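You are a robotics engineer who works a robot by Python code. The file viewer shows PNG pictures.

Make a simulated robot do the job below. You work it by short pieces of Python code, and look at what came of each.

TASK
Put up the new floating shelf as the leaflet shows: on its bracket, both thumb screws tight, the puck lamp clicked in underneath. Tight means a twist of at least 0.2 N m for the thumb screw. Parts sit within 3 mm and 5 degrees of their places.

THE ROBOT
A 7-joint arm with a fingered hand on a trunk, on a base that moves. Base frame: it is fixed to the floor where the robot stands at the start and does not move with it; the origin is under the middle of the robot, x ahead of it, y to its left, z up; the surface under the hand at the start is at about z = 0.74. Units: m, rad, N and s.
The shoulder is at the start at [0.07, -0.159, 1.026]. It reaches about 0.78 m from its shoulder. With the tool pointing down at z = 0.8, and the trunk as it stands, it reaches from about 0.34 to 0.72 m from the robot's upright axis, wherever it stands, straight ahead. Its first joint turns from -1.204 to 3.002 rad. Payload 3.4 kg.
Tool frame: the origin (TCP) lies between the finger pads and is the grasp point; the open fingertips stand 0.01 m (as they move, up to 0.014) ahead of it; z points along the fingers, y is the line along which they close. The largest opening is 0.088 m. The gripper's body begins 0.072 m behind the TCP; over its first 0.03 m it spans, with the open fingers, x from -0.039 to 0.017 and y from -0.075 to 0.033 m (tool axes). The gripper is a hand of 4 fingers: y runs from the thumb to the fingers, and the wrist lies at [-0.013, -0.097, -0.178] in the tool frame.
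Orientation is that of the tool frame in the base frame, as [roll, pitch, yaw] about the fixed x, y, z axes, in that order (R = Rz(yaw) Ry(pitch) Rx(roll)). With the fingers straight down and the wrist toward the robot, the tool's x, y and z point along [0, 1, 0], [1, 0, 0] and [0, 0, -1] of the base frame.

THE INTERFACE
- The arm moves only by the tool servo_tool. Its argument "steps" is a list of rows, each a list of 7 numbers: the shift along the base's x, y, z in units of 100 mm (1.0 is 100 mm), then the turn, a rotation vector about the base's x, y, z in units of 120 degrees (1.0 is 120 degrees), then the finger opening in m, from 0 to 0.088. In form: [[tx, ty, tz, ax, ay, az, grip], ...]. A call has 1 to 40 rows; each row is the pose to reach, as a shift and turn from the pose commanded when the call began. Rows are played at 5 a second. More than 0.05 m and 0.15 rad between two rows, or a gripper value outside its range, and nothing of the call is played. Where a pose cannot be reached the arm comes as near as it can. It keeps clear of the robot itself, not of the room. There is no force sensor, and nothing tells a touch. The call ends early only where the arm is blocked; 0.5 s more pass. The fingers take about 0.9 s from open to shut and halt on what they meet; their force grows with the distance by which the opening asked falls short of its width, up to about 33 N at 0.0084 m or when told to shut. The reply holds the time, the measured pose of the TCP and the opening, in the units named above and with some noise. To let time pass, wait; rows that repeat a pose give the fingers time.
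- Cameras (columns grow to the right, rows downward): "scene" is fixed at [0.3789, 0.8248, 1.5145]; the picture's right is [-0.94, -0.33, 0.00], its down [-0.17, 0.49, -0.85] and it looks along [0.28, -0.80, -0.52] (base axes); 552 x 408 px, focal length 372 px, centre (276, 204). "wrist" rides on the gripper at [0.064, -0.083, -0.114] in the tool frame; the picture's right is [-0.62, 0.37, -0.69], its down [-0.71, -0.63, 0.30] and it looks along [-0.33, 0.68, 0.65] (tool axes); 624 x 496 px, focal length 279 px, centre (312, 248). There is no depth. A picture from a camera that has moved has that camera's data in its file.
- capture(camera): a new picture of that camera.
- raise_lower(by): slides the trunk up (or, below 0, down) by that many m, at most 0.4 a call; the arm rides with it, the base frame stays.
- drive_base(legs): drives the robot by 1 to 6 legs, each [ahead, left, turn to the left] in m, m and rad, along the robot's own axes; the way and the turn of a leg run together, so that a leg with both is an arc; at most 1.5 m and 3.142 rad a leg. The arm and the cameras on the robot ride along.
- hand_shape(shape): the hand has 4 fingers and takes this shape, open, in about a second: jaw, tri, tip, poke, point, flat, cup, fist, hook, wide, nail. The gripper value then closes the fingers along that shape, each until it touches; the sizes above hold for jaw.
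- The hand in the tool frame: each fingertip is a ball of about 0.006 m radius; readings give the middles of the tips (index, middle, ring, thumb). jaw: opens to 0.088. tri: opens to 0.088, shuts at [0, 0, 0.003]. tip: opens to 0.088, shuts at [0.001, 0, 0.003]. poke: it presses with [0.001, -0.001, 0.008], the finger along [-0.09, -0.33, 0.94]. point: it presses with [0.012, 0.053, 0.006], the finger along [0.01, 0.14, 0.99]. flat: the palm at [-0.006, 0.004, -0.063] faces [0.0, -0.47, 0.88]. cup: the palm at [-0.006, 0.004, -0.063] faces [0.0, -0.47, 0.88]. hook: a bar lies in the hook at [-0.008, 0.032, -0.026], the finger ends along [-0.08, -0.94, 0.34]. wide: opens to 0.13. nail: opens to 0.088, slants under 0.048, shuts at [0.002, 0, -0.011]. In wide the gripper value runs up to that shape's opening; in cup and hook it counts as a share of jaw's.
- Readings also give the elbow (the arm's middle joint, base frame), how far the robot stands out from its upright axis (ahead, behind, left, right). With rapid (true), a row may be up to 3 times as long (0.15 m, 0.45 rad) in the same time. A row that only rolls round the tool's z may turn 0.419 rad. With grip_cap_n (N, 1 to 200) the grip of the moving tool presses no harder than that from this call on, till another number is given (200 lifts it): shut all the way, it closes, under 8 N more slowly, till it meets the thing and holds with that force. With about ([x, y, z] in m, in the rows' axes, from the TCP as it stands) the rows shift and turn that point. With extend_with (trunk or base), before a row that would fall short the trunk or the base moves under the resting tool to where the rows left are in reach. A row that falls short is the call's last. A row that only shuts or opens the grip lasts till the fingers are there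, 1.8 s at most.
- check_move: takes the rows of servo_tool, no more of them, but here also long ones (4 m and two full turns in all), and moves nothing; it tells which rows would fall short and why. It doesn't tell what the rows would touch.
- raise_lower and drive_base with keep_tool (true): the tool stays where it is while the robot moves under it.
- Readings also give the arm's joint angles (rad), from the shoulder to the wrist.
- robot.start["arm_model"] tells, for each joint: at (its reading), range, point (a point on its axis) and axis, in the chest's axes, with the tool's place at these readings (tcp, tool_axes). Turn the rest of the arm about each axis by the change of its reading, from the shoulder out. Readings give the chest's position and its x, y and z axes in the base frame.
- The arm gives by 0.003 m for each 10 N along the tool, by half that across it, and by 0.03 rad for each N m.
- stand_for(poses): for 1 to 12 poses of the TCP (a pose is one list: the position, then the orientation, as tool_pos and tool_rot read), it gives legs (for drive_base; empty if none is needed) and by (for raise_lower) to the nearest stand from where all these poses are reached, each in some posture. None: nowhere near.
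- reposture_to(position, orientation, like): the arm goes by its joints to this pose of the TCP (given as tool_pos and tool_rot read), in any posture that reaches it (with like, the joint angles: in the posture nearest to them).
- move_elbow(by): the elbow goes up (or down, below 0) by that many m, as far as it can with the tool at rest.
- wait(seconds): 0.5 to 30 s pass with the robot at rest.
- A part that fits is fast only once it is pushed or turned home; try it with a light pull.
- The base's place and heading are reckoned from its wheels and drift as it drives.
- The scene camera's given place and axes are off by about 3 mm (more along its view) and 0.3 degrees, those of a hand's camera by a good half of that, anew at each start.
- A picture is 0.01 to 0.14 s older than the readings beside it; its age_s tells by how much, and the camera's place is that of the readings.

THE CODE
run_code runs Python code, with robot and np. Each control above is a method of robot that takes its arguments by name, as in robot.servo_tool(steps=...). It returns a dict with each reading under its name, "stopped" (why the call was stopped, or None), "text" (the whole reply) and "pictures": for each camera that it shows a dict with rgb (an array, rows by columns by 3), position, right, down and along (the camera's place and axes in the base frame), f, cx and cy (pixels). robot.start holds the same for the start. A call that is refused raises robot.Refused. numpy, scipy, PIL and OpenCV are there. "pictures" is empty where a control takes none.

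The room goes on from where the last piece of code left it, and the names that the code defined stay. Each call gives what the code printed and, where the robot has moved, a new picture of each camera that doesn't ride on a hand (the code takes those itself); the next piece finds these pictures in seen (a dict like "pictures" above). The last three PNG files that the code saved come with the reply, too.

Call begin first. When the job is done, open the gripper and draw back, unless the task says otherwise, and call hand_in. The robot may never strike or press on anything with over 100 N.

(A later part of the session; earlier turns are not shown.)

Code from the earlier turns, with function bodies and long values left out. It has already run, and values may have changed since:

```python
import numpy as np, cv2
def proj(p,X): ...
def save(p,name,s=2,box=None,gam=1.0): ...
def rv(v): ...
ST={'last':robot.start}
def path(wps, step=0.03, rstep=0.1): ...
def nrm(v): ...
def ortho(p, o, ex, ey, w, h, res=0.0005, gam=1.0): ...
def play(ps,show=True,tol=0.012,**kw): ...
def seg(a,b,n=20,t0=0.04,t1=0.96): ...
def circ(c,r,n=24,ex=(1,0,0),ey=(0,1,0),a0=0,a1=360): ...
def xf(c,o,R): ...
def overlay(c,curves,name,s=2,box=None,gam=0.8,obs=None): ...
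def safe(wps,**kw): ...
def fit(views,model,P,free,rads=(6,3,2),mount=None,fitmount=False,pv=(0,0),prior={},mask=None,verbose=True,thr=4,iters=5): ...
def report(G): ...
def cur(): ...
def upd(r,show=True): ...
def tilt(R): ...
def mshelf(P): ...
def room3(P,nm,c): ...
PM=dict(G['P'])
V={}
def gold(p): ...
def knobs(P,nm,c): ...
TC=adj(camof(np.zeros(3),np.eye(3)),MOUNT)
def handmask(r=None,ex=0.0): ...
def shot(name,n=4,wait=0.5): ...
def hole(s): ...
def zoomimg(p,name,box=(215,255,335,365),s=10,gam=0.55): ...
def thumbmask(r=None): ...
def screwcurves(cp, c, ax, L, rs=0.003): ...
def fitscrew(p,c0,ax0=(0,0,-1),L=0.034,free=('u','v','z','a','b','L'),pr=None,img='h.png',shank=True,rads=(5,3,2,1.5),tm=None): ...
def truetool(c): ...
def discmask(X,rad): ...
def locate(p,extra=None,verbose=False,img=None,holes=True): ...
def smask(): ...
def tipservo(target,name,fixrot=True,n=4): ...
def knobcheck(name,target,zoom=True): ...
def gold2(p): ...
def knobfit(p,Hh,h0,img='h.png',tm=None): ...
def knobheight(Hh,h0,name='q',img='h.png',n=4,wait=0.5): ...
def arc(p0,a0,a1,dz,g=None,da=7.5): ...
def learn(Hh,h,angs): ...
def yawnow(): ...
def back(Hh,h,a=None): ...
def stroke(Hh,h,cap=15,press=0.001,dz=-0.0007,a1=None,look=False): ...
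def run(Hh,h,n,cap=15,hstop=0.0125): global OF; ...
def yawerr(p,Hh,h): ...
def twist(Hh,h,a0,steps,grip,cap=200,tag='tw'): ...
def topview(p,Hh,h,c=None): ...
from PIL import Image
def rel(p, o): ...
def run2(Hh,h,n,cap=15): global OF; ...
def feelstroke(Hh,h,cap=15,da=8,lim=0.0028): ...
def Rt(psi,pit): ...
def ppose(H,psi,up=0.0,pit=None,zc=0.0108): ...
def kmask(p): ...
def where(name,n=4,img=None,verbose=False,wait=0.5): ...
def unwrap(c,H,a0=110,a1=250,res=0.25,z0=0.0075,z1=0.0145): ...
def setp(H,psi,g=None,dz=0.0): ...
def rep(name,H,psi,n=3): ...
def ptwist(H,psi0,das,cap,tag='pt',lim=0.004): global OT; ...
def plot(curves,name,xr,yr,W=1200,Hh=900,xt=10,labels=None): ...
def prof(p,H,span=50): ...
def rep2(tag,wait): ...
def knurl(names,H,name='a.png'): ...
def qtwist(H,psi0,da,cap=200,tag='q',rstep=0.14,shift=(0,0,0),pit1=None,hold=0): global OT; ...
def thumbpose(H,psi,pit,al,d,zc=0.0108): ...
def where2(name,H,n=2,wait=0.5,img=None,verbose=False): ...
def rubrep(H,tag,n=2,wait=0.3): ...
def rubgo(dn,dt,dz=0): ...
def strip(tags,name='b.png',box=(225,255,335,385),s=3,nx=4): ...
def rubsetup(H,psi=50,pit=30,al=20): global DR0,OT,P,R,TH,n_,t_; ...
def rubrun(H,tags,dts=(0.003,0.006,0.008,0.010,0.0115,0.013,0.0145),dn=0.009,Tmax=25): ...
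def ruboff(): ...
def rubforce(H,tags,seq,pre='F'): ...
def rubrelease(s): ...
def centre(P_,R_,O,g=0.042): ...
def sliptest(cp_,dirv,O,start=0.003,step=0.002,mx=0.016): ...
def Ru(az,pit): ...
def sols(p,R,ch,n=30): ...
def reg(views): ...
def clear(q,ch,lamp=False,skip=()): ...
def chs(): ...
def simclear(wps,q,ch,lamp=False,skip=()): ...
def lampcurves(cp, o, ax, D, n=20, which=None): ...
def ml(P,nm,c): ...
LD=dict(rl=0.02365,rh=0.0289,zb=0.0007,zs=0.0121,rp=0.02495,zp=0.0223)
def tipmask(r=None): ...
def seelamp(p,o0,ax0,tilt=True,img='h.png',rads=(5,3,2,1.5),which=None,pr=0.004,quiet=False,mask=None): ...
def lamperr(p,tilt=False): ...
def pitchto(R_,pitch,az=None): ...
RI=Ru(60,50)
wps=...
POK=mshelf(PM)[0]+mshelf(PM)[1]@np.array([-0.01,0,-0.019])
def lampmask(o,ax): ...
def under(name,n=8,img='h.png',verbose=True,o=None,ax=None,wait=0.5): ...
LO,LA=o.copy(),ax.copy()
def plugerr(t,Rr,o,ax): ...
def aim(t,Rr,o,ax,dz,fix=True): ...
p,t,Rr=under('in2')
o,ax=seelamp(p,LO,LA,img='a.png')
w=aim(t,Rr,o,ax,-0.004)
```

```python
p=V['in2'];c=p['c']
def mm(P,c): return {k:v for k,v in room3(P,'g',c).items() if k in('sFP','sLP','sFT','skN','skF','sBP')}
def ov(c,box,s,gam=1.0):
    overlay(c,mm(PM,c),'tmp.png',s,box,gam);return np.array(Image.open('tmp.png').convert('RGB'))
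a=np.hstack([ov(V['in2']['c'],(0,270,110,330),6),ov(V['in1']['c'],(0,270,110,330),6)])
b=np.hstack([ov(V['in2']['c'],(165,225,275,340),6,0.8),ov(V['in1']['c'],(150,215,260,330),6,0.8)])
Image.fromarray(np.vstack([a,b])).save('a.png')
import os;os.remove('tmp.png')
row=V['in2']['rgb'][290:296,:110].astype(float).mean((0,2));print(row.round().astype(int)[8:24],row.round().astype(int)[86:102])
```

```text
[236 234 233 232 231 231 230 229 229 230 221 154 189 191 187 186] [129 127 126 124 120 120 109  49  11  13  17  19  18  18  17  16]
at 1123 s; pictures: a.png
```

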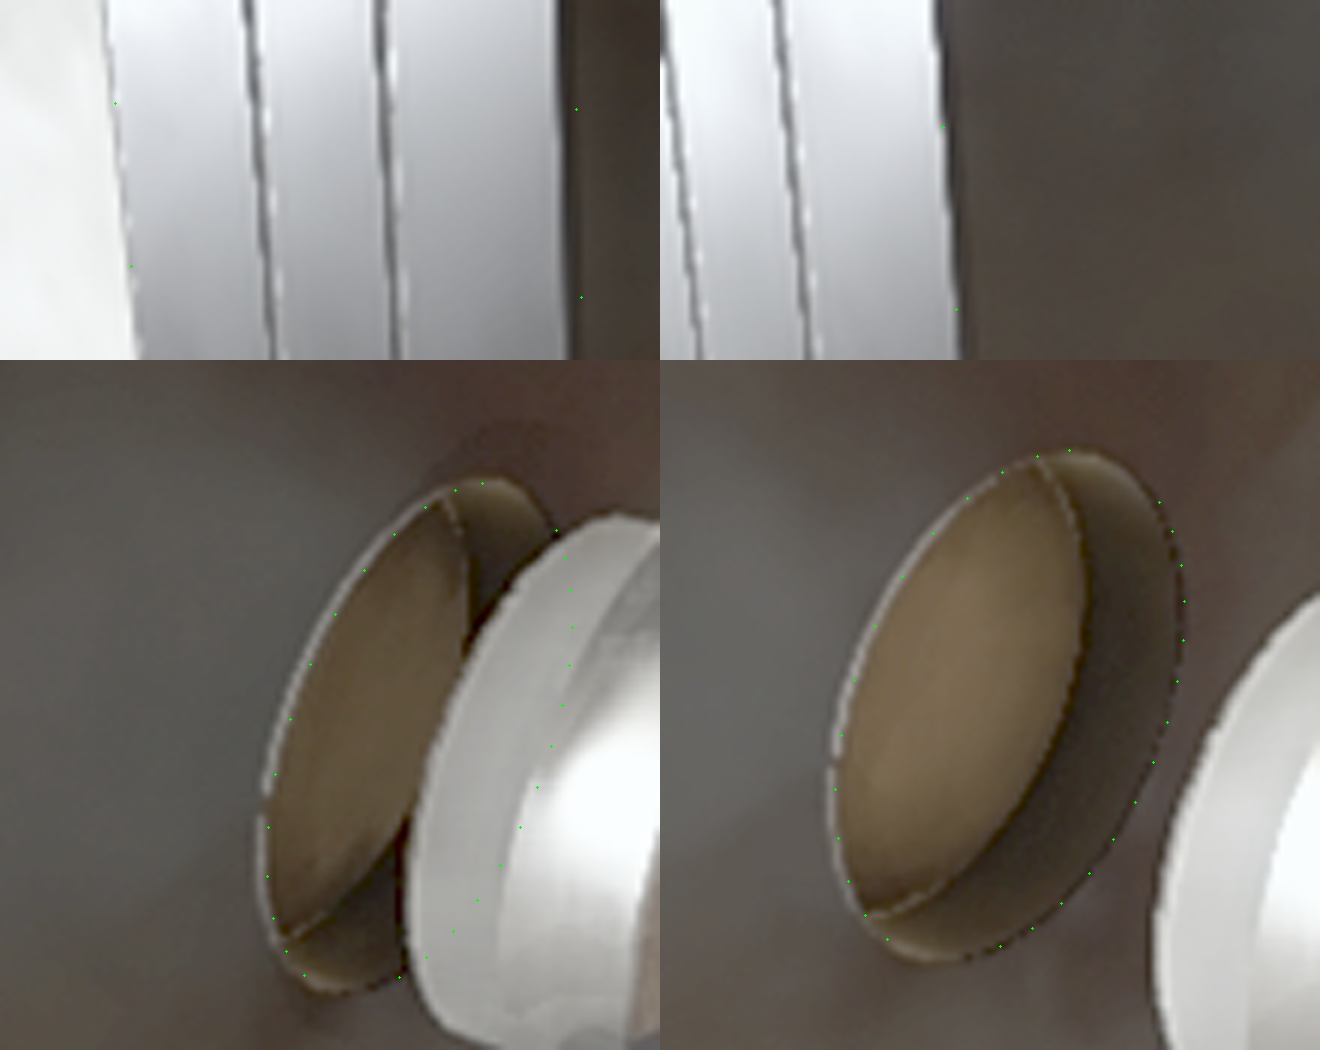

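```python
def under(name,n=8,img='h.png',verbose=True,o=None,ax=None,wait=0.5,reuse=False):
    p=V[name] if reuse else shot(name,n=n,wait=wait);q_=dict(p);q_['rgb']=(255*(p['rgb']/255.)**0.55).astype(np.uint8);q_.pop('f32',None)
    q_['mask']=p['hm']|tipmask()|lampmask(LO if o is None else o,LA if ax is None else ax)
    So,SR=mshelf(PM)
    def m(P,nm,c):
        M={k:v for k,v in room3(P,nm,c).items() if k in('sLP','skN','skF','pL','pR')}
        M['fp']=xf(seg([-0.09,-0.12,-0.0184],[-0.09,0.08,-0.0184],40),So,SR);M['ft']=xf(seg([-0.09,-0.12,0.019],[-0.09,0.08,0.019],30),So,SR)
        return M
    G=fit({'g':q_},m,PM,[],rads=(12,6,3,1.5),pv=(1.5,1.2),thr=6.0,verbose=False) if False else None
    c0=dict(q_);c0['position']=q_['position']+UOFF
    G=fit({'g':c0},m,PM,[],rads=(5,3,2,1.5),pv=(1.0,1.2),thr=2.0,verbose=False);c=G['cams']['g']
    if verbose: report(G);print(np.round(G['DW'],1),np.round(G['sd'],2))
    if img: overlay(c,m(PM,'g',p),img,2,None,1.0,G['obs']['g'])
    p['c']=c;p['true']=truetool(c);return (p,)+p['true']
UOFF=np.array([0.002,0.001,0.0005])
for n in ('in1','in2'):
    p,t,Rr=under(n,reuse=True);plugerr(t,Rr,o,ax)
w=aim(t,Rr,o,ax,-0.005);safe([w],step=0.004)
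p,t,Rr=under('in3');o,ax=seelamp(p,LO,LA,img='a.png');w=aim(t,Rr,o,ax,-0.002)
```

```text
g pL:1/0.0 sLP:6/0.2 skN:13/0.9 skF:13/0.2 fp:34/-0.0
[[-0.8  0.7 -0.5 -1.4  0.1  2. ]] [0.07 0.15 0.24 0.61 1.08 0.38]
plug top rel pocket [  1.4   5.  -29.9] lean [-0.2  0.2]
g sLP:5/0.1 skN:14/-0.2 fp:33/-0.1 ft:22/0.2
[[ 1.2 -1.1 -0.6 -0.7 -3.8  2.7]] [0.11 0.16 0.12 0.64 0.61 0.44]
plug top rel pocket [ -1.6  -1.2 -13.4] lean [-0.5  0.2]
plug top rel pocket [ -1.6  -1.2 -13.4] lean [-0.5  0.2]
t 1124.1 stop None pos [0.8436 0.0484 0.9643] err [-1.3  2.   0.3] rerr [ 0.  -0.3 -0. ] open 0.0457 q [ 1.23  0.86  1.28  0.94 -1.22  1.25  2.  ]
g sLP:4/0.2 skN:12/-0.2 fp:30/-0.1 ft:24/0.1
[[ 0.3 -1.4 -0.6 -1.1 -3.2  2.3]] [0.11 0.17 0.1  0.67 0.64 0.45]
n 58 med 0.231 in<.7 0.83 u=-0.2(0.1) v=0.3(0.2) z=0.3(0.2) a=0.7(51.4) b=-1.6(2.8) c=-0.6(61.4)
c lens:13/-0.4 far:8/0.1 sh:15/0.3 pl:20/-0.2 e2:2/-0.0
lamp in tool [-2.4 -0.8  0. ] axis [-0.641  0.012 -0.768] pitch 50.1 roll 0.7
plug top rel pocket [ 0.9 -0.2 -4.6] lean [-0.2 -0. ]
at 1125 s; pictures: scene, h.png, a.png
```

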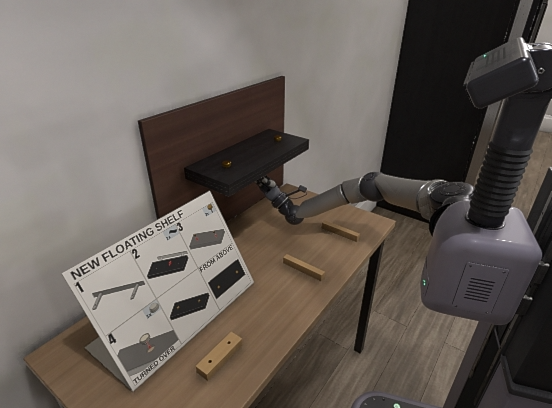

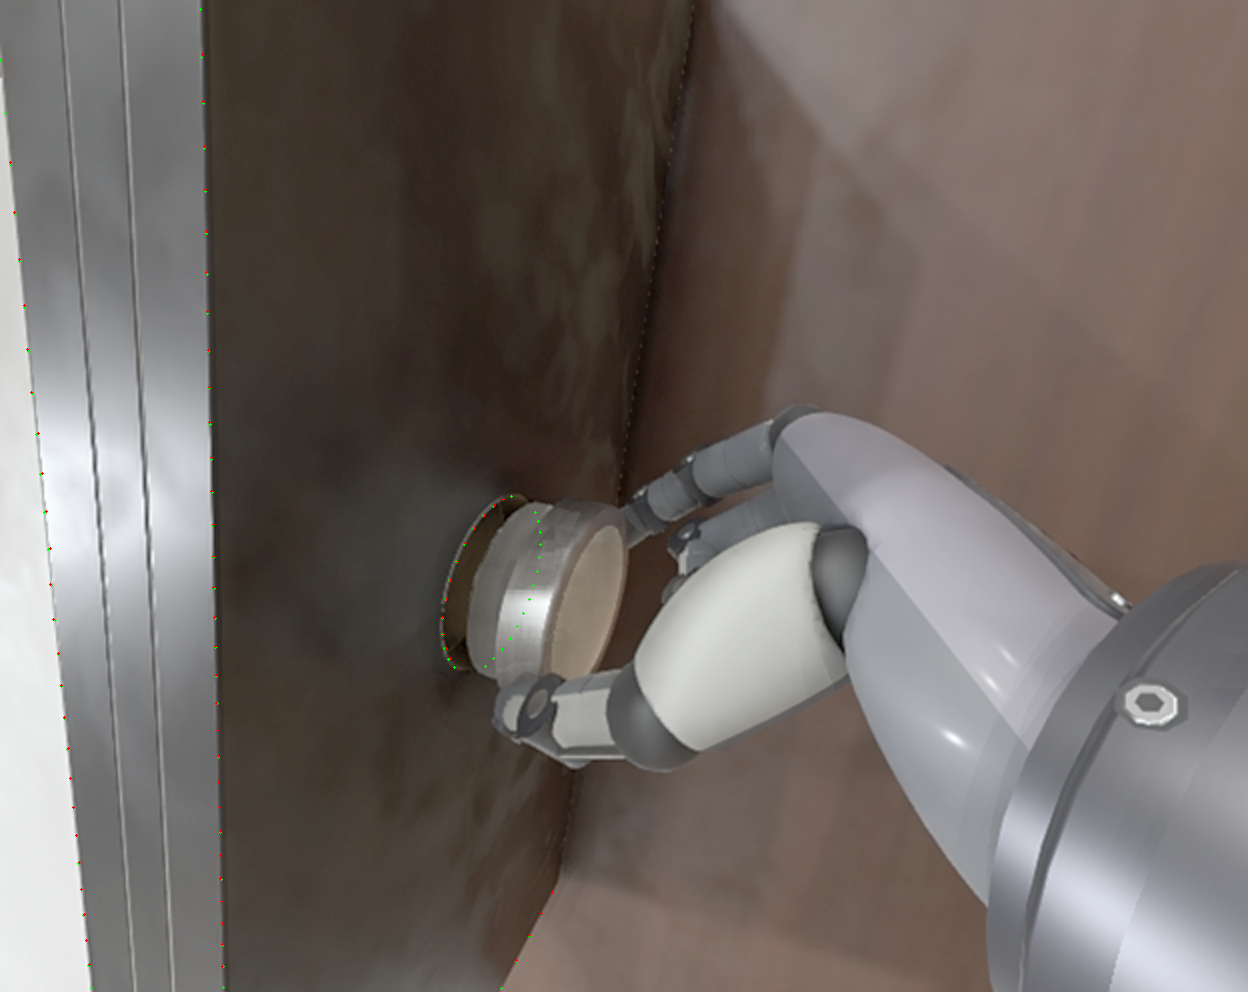

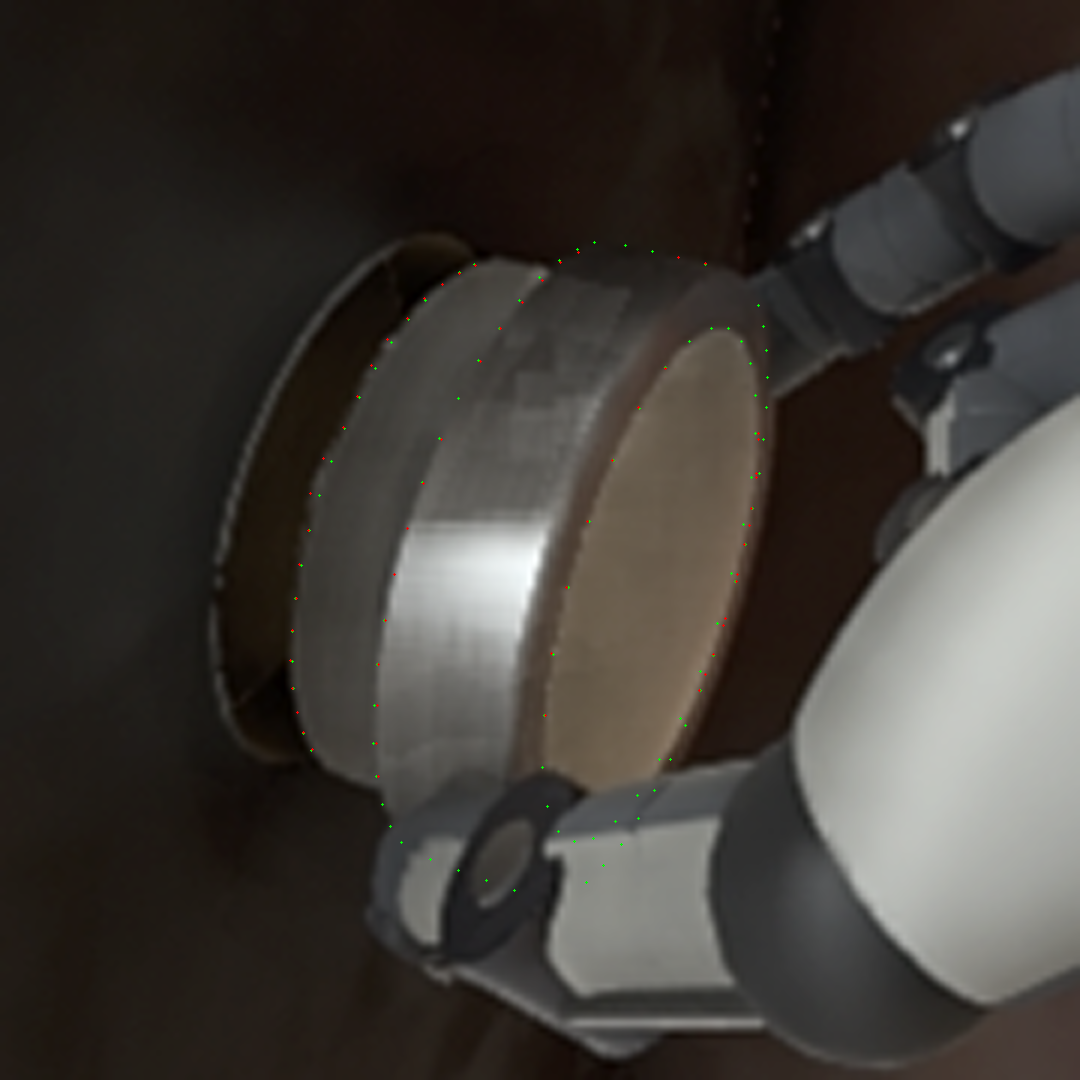

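```python
LO,LA=o.copy(),ax.copy()
safe([(cur()[0]+[-0.0007,0.0002,0.0035],None)],step=0.002)
p,t,Rr=under('in4',img=None);o,ax=seelamp(p,LO,LA,img=None,quiet=True);top,a=plugerr(t,Rr,o,ax)
for k in range(3):
    e=top-POK
    if np.linalg.norm(e[:2])<0.0006: break
    safe([(cur()[0]-0.8*e*[1,1,0],None)],step=0.002)
    p,t,Rr=under('in4',img=None,verbose=False);o,ax=seelamp(p,LO,LA,img=None,quiet=True);top,a=plugerr(t,Rr,o,ax)
OI=cur()[0]-t;print('OI',OI)
safe([(cur()[0]+[0,0,0.005],None)],step=0.001)
p,t,Rr=under('in5');o,ax=seelamp(p,LO,LA,img='a.png');top,a=plugerr(t,Rr,o,ax);print('lag',np.round((cur()[0]-t-OI)*1e3,1))
```

```text
t 1125.4 stop None pos [0.8444 0.0484 0.9666] err [ 0.2  1.9 -0.9] rerr [-0.1 -0.1 -0. ] open 0.0457 q [ 1.23  0.87  1.28  0.95 -1.22  1.25  2.  ]
g sLP:4/-0.1 skN:2/-0.5 fp:31/-0.0 ft:27/0.1
[[-0.1 -0.7 -0.7  0.1 -2.2  1.2]] [0.14 0.46 0.11 0.78 0.72 0.5 ]
lamp in tool [-2.4 -0.7  0.1] axis [-0.64   0.013 -0.769] pitch 50.2 roll 0.8
plug top rel pocket [ 0.5 -0.8 -2. ] lean [-0.  -0.1]
t 1126.3 stop None pos [0.8422 0.0493 0.9662] err [-1.5  2.2 -1.3] rerr [-0.  -0.1  0. ] open 0.0457 q [ 1.23  0.88  1.28  0.96 -1.22  1.25  1.99]
lamp in tool [-2.4 -0.7  0.1] axis [-0.64   0.012 -0.768] pitch 50.2 roll 0.7
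plug top rel pocket [-0.4 -0.1 -1.5] lean [-0.1 -0. ]
OI [-0.0008 -0.0008  0.0009]
t 1127.9 stop None pos [0.8441 0.0475 0.9698] err [ 0.4  0.4 -2.7] rerr [-0.1 -0.1  0. ] open 0.0457 q [ 1.24  0.89  1.27  0.98 -1.22  1.24  1.98]
g sLP:4/-0.1 fp:31/-0.1 ft:27/0.2
[[-1.4 -1.2 -0.4  0.7 -2.4  1. ]] [0.17 0.88 0.11 0.77 0.9  0.53]
n 50 med 0.25 in<.7 0.72 u=-0.8(0.1) v=-0.3(0.2) z=0.6(0.3) a=17.6(49.3) b=-64.5(4.2) c=-15.7(63.1)
c lens:11/-0.2 far:7/0.1 sh:14/0.0 pl:17/0.1 e2:1/1.6
lamp in tool [-3.1 -1.1  0.6] axis [-0.59   0.036 -0.807] pitch 53.8 roll 2.0
plug top rel pocket [-0.   1.8  1.7] lean [0.7 3.8]
lag [-0.   0.7  1.7]
at 1128 s; pictures: scene, h.png, a.png
```

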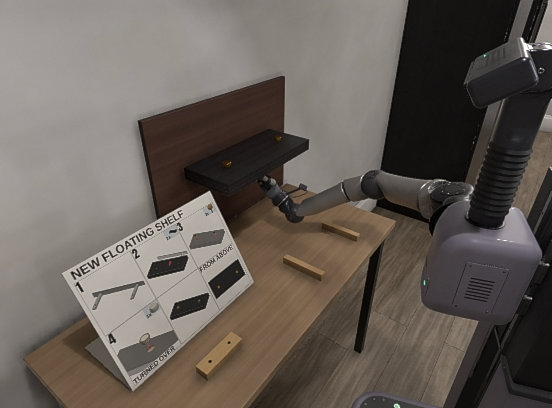

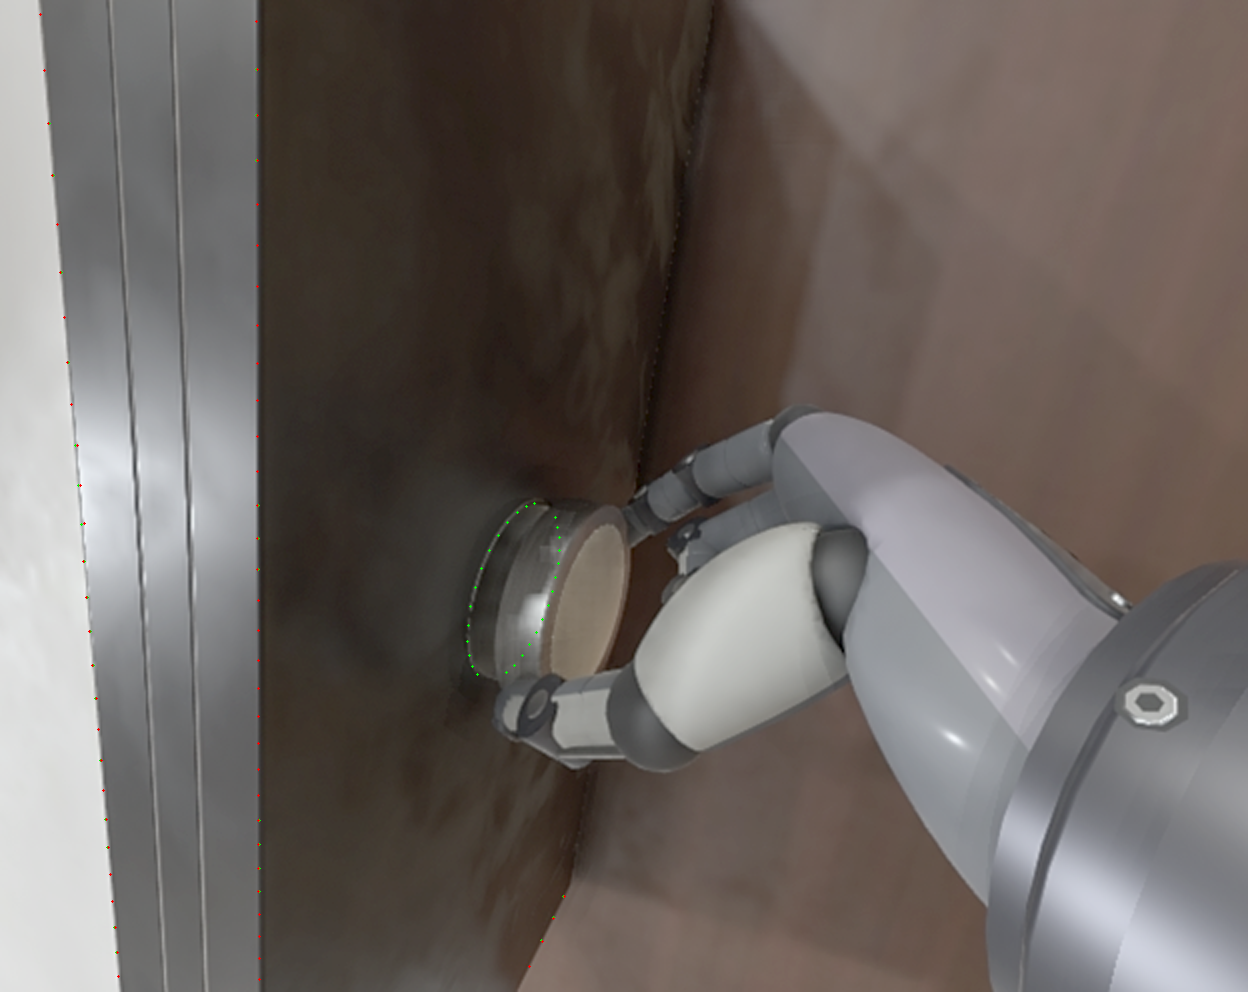

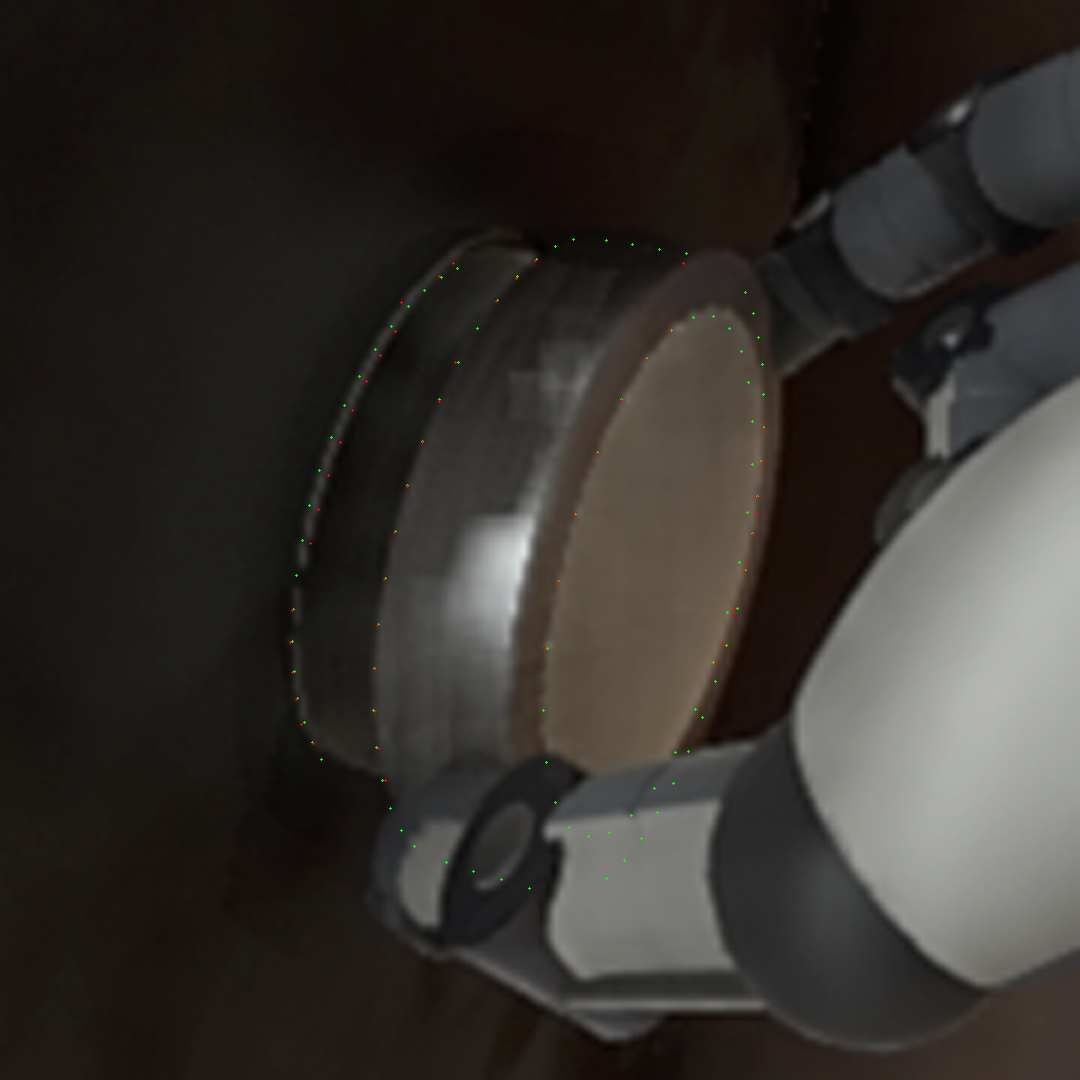

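```python
safe([(cur()[0]+[-0.0003,-0.0008,-0.009],None)],step=0.002)
p=shot('in6',n=8);o,ax=seelamp(p,o,ax,img=None);o,ax=seelamp(p,o,ax,img=None,rads=(2,1.5));LO,LA=o.copy(),ax.copy()
p,t,Rr=under('in6',reuse=True,img=None);w=aim(t,Rr,o,ax,-0.005);print(ST['last']['fingertips'])
safe([w],step=0.002,rstep=0.03)
p,t,Rr=under('in7',img=None);o,ax=seelamp(p,LO,LA,img=None);top,a=plugerr(t,Rr,o,ax)
def gapview(p,name='a.png',zc=-0.003):
    c=p['c'];d=c['position']-POK;ex=nrm(np.cross([0,0,1],d));
    im=ortho(c,POK+[0,0,-0.008],ex,[0,0,1],0.075,0.05,0.00012,0.5);Hh,Ww=im.shape[:2];im=np.ascontiguousarray(im)
    s_=np.linalg.norm(d[:2]);k=1/np.sqrt(1-(0.0255/s_)**2)
    for x in (-0.0255*k,0.0255*k): cv2.line(im,(int(Ww/2+x/0.00012),0),(int(Ww/2+x/0.00012),Hh),(0,255,0),1)
    save(im,name,2);print('right in picture =',ex.round(2))
gapview(p)
```

```text
t 1130.0 stop None pos [0.843  0.0481 0.9638] err [-0.5  1.8  0.3] rerr [-0.2 -0.3  0. ] open 0.0457 q [ 1.23  0.87  1.27  0.95 -1.22  1.25  2.  ]
n 59 med 0.206 in<.7 0.8 u=0.5(0.1) v=0.2(0.2) z=-0.8(0.2) a=-12.3(49.1) b=58.0(3.4) c=11.5(63.2)
c lens:13/-0.4 far:9/0.2 sh:15/0.2 pl:20/-0.1 e2:2/-0.0
lamp in tool [-2.6 -0.9 -0.2] axis [-0.636  0.019 -0.772] pitch 50.5 roll 1.1
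n 59 med 0.207 in<.7 0.8 u=0.0(0.1) v=-0.0(0.2) z=-0.0(0.2) a=-0.1(50.9) b=0.1(3.0) c=0.1(61.8)
c lens:13/-0.4 far:9/0.2 sh:15/0.2 pl:20/-0.1 e2:2/-0.0
lamp in tool [-2.6 -0.9 -0.2] axis [-0.636  0.019 -0.772] pitch 50.5 roll 1.1
g sLP:4/0.2 skN:13/-0.2 fp:32/-0.1 ft:27/0.1
[[ 0.1 -0.6 -0.9 -1.9 -3.7  2. ]] [0.12 0.17 0.1  0.67 0.64 0.45]
plug top rel pocket [-0.5  0.5 -4.5] lean [-0.3  0.5]
[[-0.0007, 0.0309, 0.0025], [-0.0066, -0.0017, -0.0486], [-0.0218, -0.0037, -0.0548], [-0.001, -0.0325, 0.0021]]
t 1131.2 stop None pos [0.8437 0.0472 0.9633] err [-0.1  1.1  0.3] rerr [-0.1 -0.2  0.1] open 0.0457 q [ 1.23  0.87  1.27  0.96 -1.21  1.25  2.  ]
g sLP:4/0.1 skN:13/-0.3 fp:31/-0.1 ft:24/0.2
[[-0.  -1.6  0.  -0.8 -4.9  2.2]] [0.11 0.17 0.1  0.67 0.64 0.46]
n 58 med 0.213 in<.7 0.81 u=0.0(0.1) v=0.0(0.2) z=0.0(0.2) a=1.1(50.9) b=-0.9(3.1) c=-0.9(61.8)
c lens:13/-0.3 far:9/0.2 sh:13/0.2 pl:20/-0.2 e2:3/-0.0
lamp in tool [-2.6 -0.9 -0.2] axis [-0.635  0.02  -0.772] pitch 50.6 roll 1.2
plug top rel pocket [ 0.1  0.2 -5.2] lean [-0.   0.1]
right in picture = [ 0.45 -0.89  0.  ]
at 1132 s; pictures: scene, a.png
```

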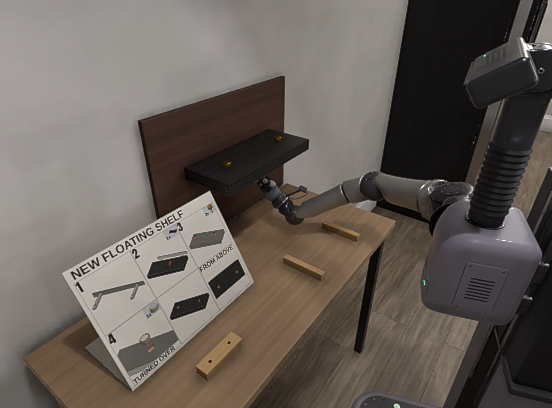

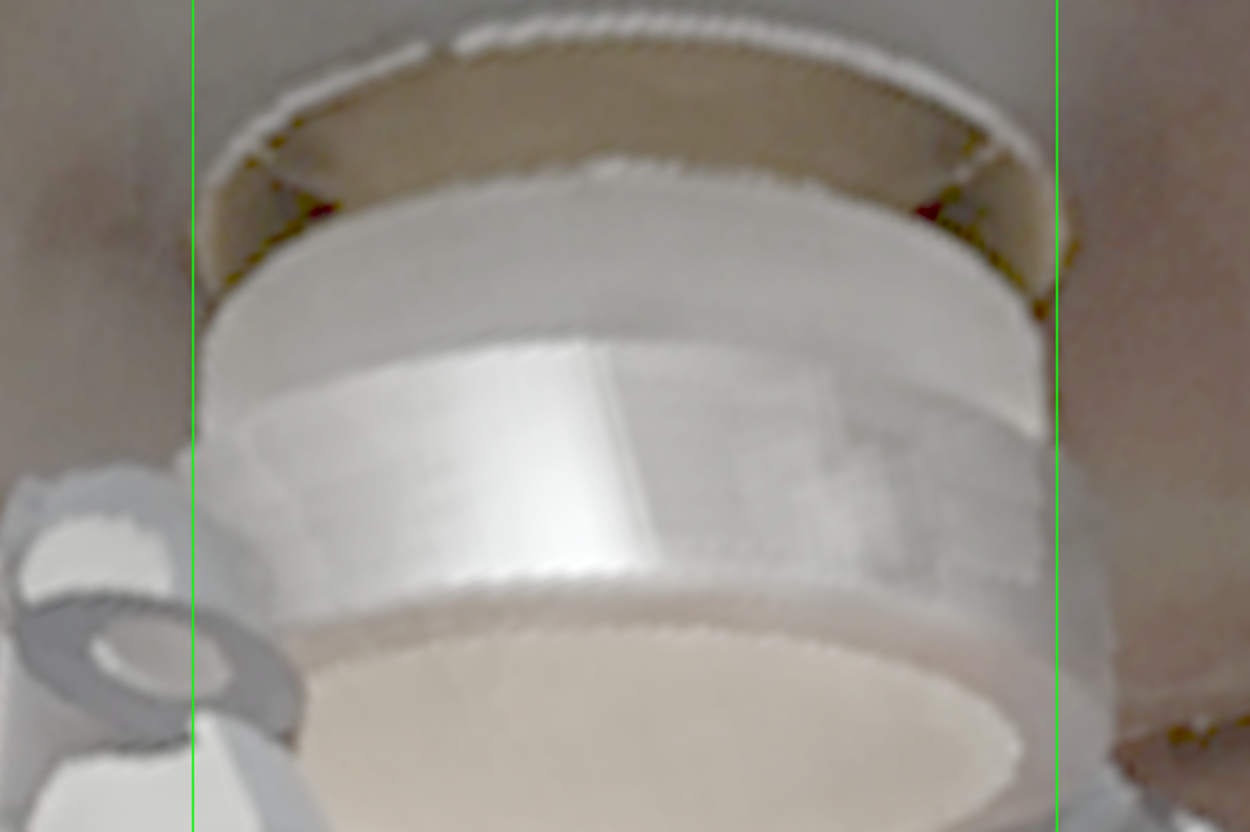

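```python
LO,LA=o.copy(),ax.copy()
safe([(cur()[0]+[0.0003,-0.0007,0.003],None)],step=0.002)
p,t,Rr=under('in8',img=None);top,a=plugerr(t,Rr,LO,LA);gapview(p,'b.png');OI=cur()[0]-t;print(OI)
```

```text
t 1132.6 stop None pos [0.844  0.0459 0.9656] err [-0.1  0.5 -0.4] rerr [-0.2 -0.2  0.1] open 0.0457 q [ 1.21  0.88  1.33  0.96 -1.25  1.23  1.99]
g sLP:4/0.0 skN:8/-0.7 fp:30/-0.1 ft:25/0.2
[[ 1.   0.1 -2.2 -0.4 -4.2  1.6]] [0.12 0.29 0.1  0.73 0.66 0.49]
plug top rel pocket [ 0.9  0.2 -2.5] lean [0.1 0.1]
right in picture = [ 0.45 -0.89  0.  ]
[-0.0019 -0.0027 -0.    ]
at 1133 s; pictures: scene, b.png
```

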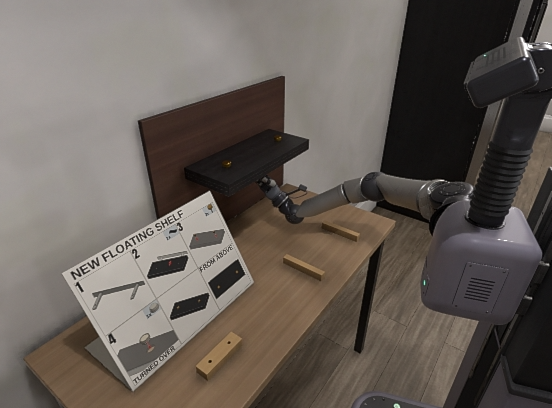

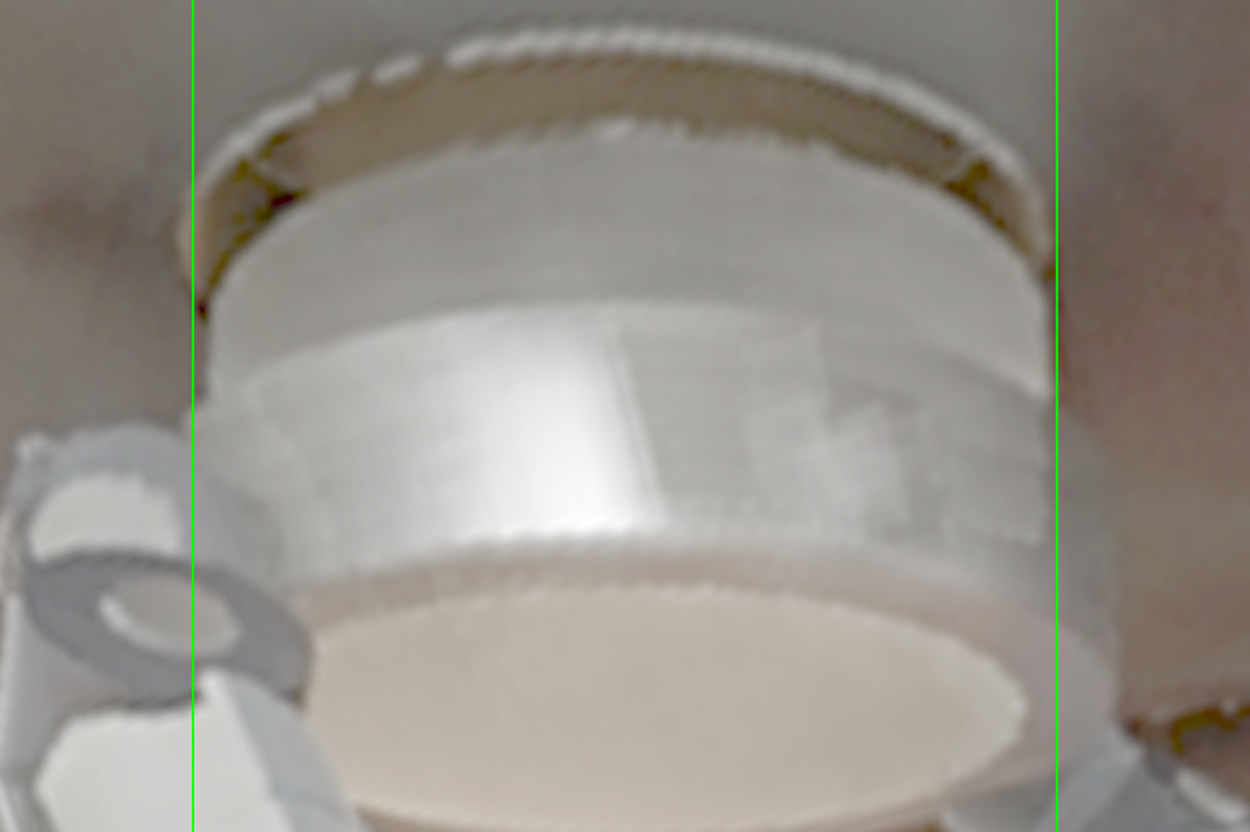

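```python
PC=cur()[0]+[-0.0006,0.0002,0]
safe([(PC+[0,0,0.001],None),(PC+[0,0,0.0075],None)],step=0.001)
p,t,Rr=under('in9',img=None);o,ax=seelamp(p,LO,LA,img=None,which=('lens','sh','e1','e2'),rads=(3,2,1.5));top,a=plugerr(t,Rr,o,ax);print('cmd-true',np.round((cur()[0]-t)*1e3,1),ST['last']['fingertips']);gapview(p,'b.png')
def pair(a_,b_,name='a.png'):
    save(np.hstack([(255*(V[k]['rgb'][230:390,215:355]/255.)**0.5).astype(np.uint8) for k in (a_,b_)]),name,5)
pair('in8','in9')
```

```text
t 1135.2 stop None pos [0.8416 0.0462 0.9739] err [-1.9  0.7  0.4] rerr [-0.1 -0.2  0. ] open 0.0454 q [ 1.22  0.9   1.33  1.   -1.24  1.22  1.97]
g sLP:4/-0.1 fp:30/-0.0 ft:26/0.1
[[ 0.2 -0.7 -1.3  1.8 -1.3  2.8]] [0.16 0.89 0.1  0.75 0.9  0.55]
n 27 med 0.05 in<.7 1.0 u=-0.5(0.2) v=0.6(0.3) z=0.9(0.4) a=-13.4(50.6) b=-12.0(4.6) c=10.7(62.2)
c lens:13/-0.0 sh:14/-0.0
lamp in tool [-3.1 -0.3  0.7] axis [-0.626  0.003 -0.78 ] pitch 51.2 roll 0.2
plug top rel pocket [ 0.5 -0.6  4.5] lean [1.3 0.1]
cmd-true [-0.6 -1.1  0.9] [[-0.0006, 0.0298, 0.0034], [-0.0066, -0.0017, -0.0486], [-0.0218, -0.0037, -0.0548], [-0.0002, -0.0313, 0.0021]]
right in picture = [ 0.45 -0.89  0.  ]
at 1136 s; pictures: scene, b.png, a.png
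```

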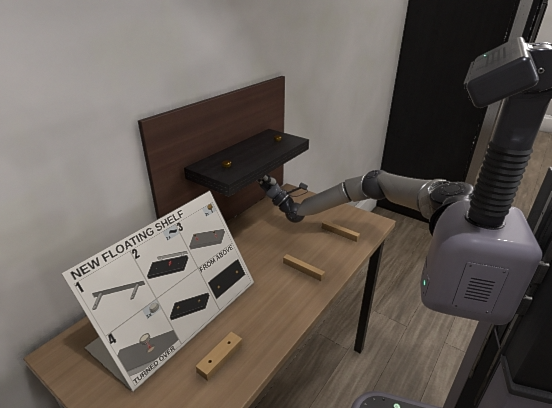

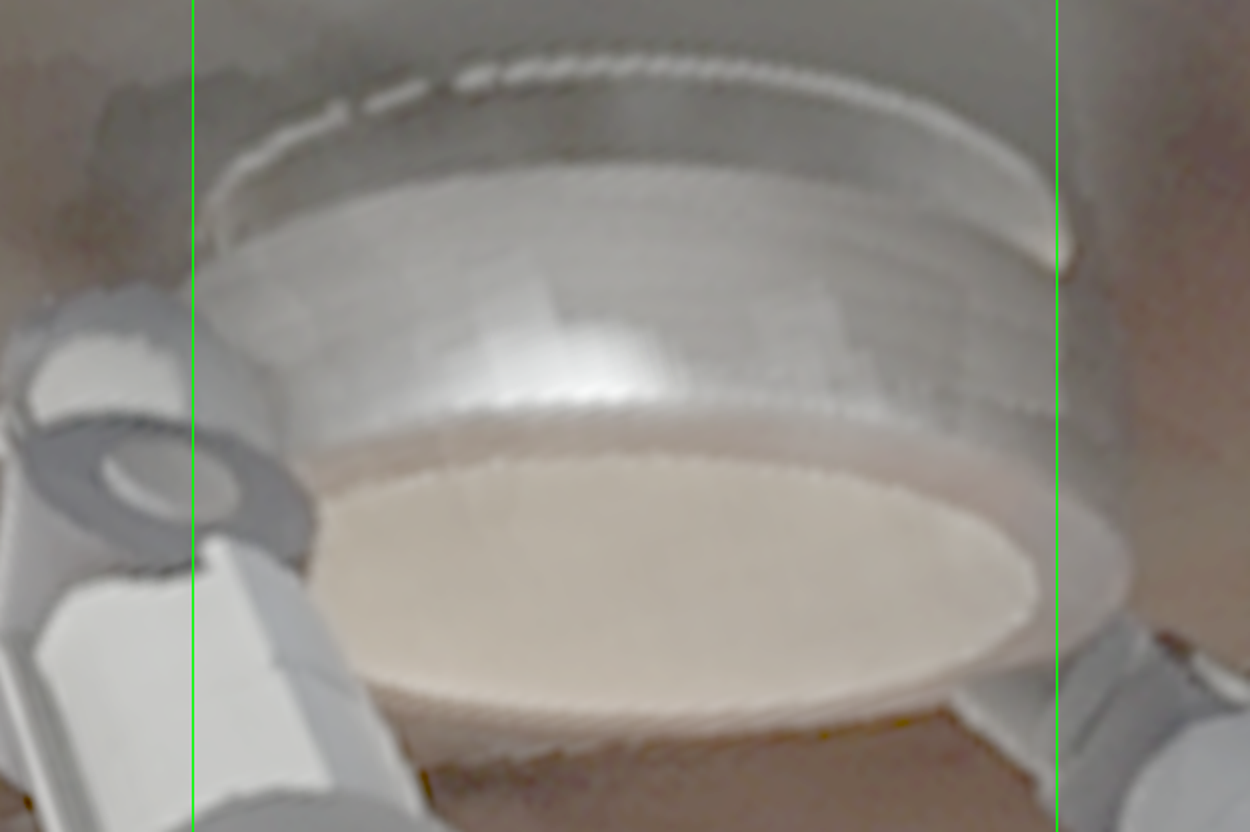

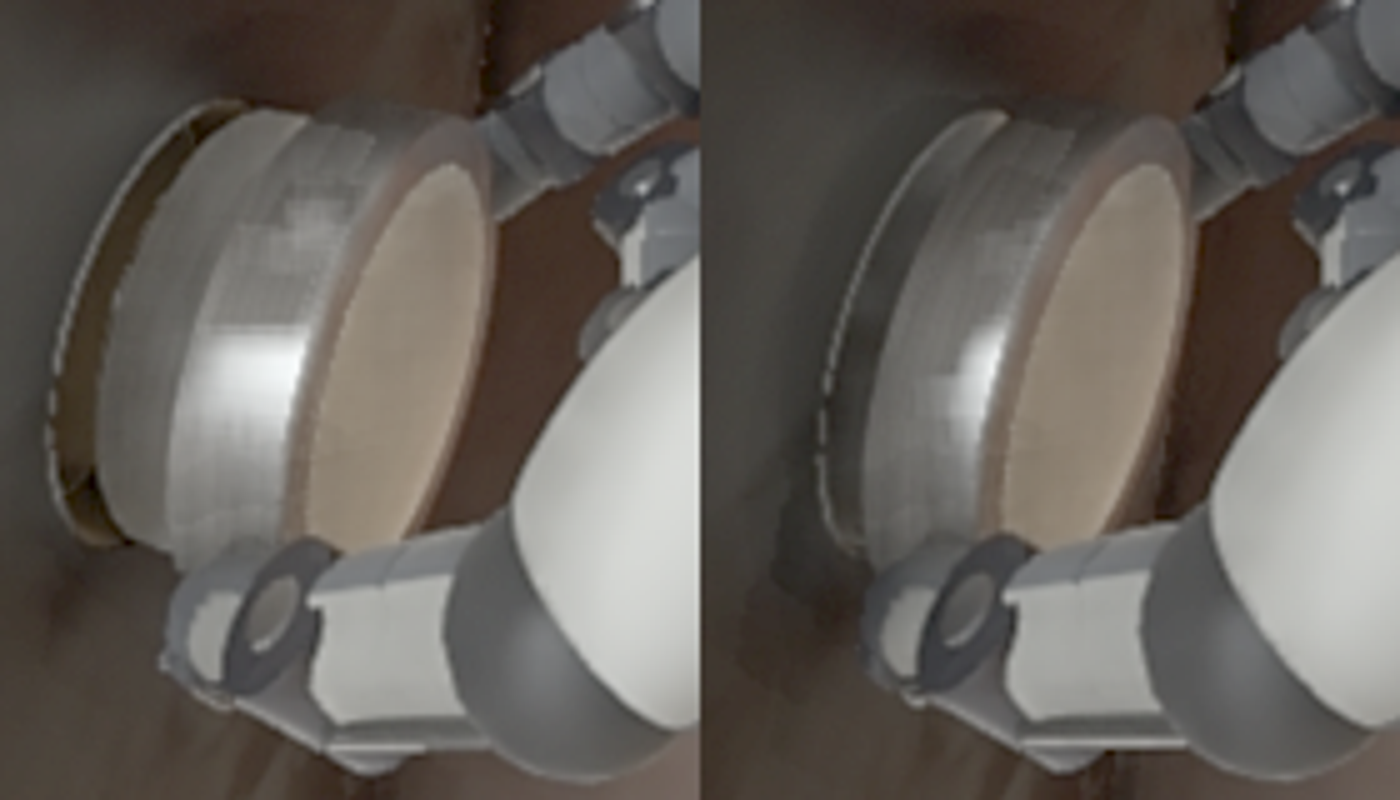

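```python
def lampstate(tag,o,ax):
    p,t,Rr=under(tag,img=None,verbose=False,n=6,o=o,ax=ax);o,ax=seelamp(p,o,ax,img=None,which=('lens','sh','e1','e2'),rads=(4,2,1.5),quiet=True,pr=0.001)
    lens=t+Rr@o;a=-Rr@ax;f=np.array(ST['last']['fingertips'])[[0,3]]
    print(tag,'gap %.1f'%((POK[2]-lens[2]-LD['zs'])*1e3),'lens rel',np.round((lens-POK)*1e3,1),'lean',np.round(np.degrees(a[:2]),1),'cmd-true',np.round((cur()[0]-t)*1e3,1),'hand z %.1f'%((t[2]-POK[2])*1e3),'pads under lens face',np.round(((f-o)@-ax)*1e3,1),'open',ST['last']['opening'])
    return p,o,ax,POK[2]-lens[2]-LD['zs'],cur()[0]-t
tags=[]
for i,dz in enumerate((0.003,0.003,0.0025)):
    play(path([(cur()[0]+[0,0,dz],None)],step=0.001),show=False);tg='up%d'%i;p,o,ax,gap,lag=lampstate(tg,o,ax);tags.append(tg)
    if lag[2]>0.0035: break
strip(tags,box=(215,230,355,390),s=3,nx=3)
```

```text
lamp in tool [-3.3 -0.6  0.9] axis [-0.632  0.006 -0.775] pitch 50.8 roll 0.3
up0 gap 4.9 lens rel [  0.1  -0.5 -17. ] lean [ 0.9 -0.2] cmd-true [-0.9 -0.9  1.5] hand z -15.6 pads under lens face [3.5 3.1] open 0.0456
lamp in tool [-3.2 -0.   0.8] axis [-0.634  0.005 -0.774] pitch 50.7 roll 0.3
up1 gap 0.6 lens rel [  0.7   0.4 -12.7] lean [ 0.9 -0.3] cmd-true [-1.  -2.3  0.2] hand z -11.3 pads under lens face [3.5 3. ] open 0.0456
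lamp in tool [-3.9  0.5  0.8] axis [-0.634  0.021 -0.773] pitch 50.6 roll 1.2
up2 gap 0.2 lens rel [  0.4   0.4 -12.3] lean [0.1 0.1] cmd-true [-0.  -2.   1.8] hand z -10.4 pads under lens face [2.9 3.1] open 0.0456
at 1140 s; pictures: scene, b.png
```

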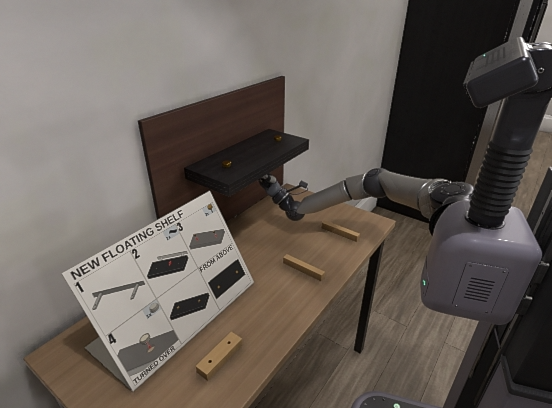

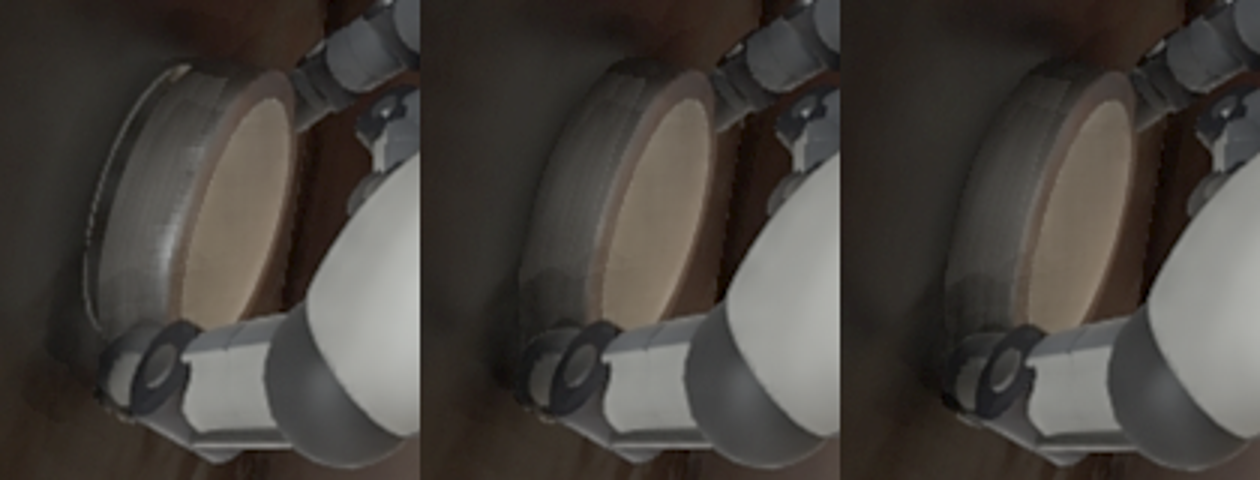

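```python
tags=[];Z0=cur()[0].copy()
play(path([(Z0+[0,0,0.002],None)],step=0.001),show=False,grip_cap_n=24);p,o,ax,gap,lag=lampstate('pr0',o,ax);tags.append('pr0')
play(path([(Z0+[0,0,0.004],None)],step=0.001),show=False);upd(robot.wait(seconds=1),False);p,o,ax,gap,lag=lampstate('pr1',o,ax);tags.append('pr1')
play(path([(Z0+[0,0,-0.001],None)],step=0.001),show=False);p,o,ax,gap,lag=lampstate('pr2',o,ax);tags.append('pr2')
play(path([(Z0+[0,0,-0.003],None)],step=0.001),show=False);p,o,ax,gap,lag=lampstate('pr3',o,ax);tags.append('pr3')
strip(tags,box=(215,230,355,390),s=2.5,nx=4)
```

```text
lamp in tool [-3.3  0.3  0.6] axis [-0.636  0.021 -0.772] pitch 50.5 roll 1.2
pr0 gap 0.1 lens rel [  1.1  -0.6 -12.2] lean [0.3 0. ] cmd-true [-1.2 -1.5  3.8] hand z -10.5 pads under lens face [4.1 3.4] open 0.0446
lamp in tool [-3.8  0.4  0.4] axis [-0.636  0.021 -0.772] pitch 50.5 roll 1.2
pr1 gap -0.0 lens rel [  1.4  -0.5 -12.1] lean [0.2 0.1] cmd-true [-1.2 -1.4  5.4] hand z -10.0 pads under lens face [4.5 3.8] open 0.0442
lamp in tool [-2.3 -0.6  0.6] axis [-0.635  0.018 -0.773] pitch 50.6 roll 1.0
pr2 gap 0.2 lens rel [  0.5   0.1 -12.3] lean [0.1 0.1] cmd-true [-1.8 -2.4  1.6] hand z -11.3 pads under lens face [3.5 4. ] open 0.0443
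lamp in tool [-1.4 -0.6  0.7] axis [-0.634  0.017 -0.773] pitch 50.7 roll 1.0
pr3 gap 0.3 lens rel [  0.4  -1.  -12.4] lean [0.1 0.1] cmd-true [-1.9 -1.8  0.4] hand z -12.1 pads under lens face [3.7 4.4] open 0.0443
at 1147 s; pictures: scene, b.png
```

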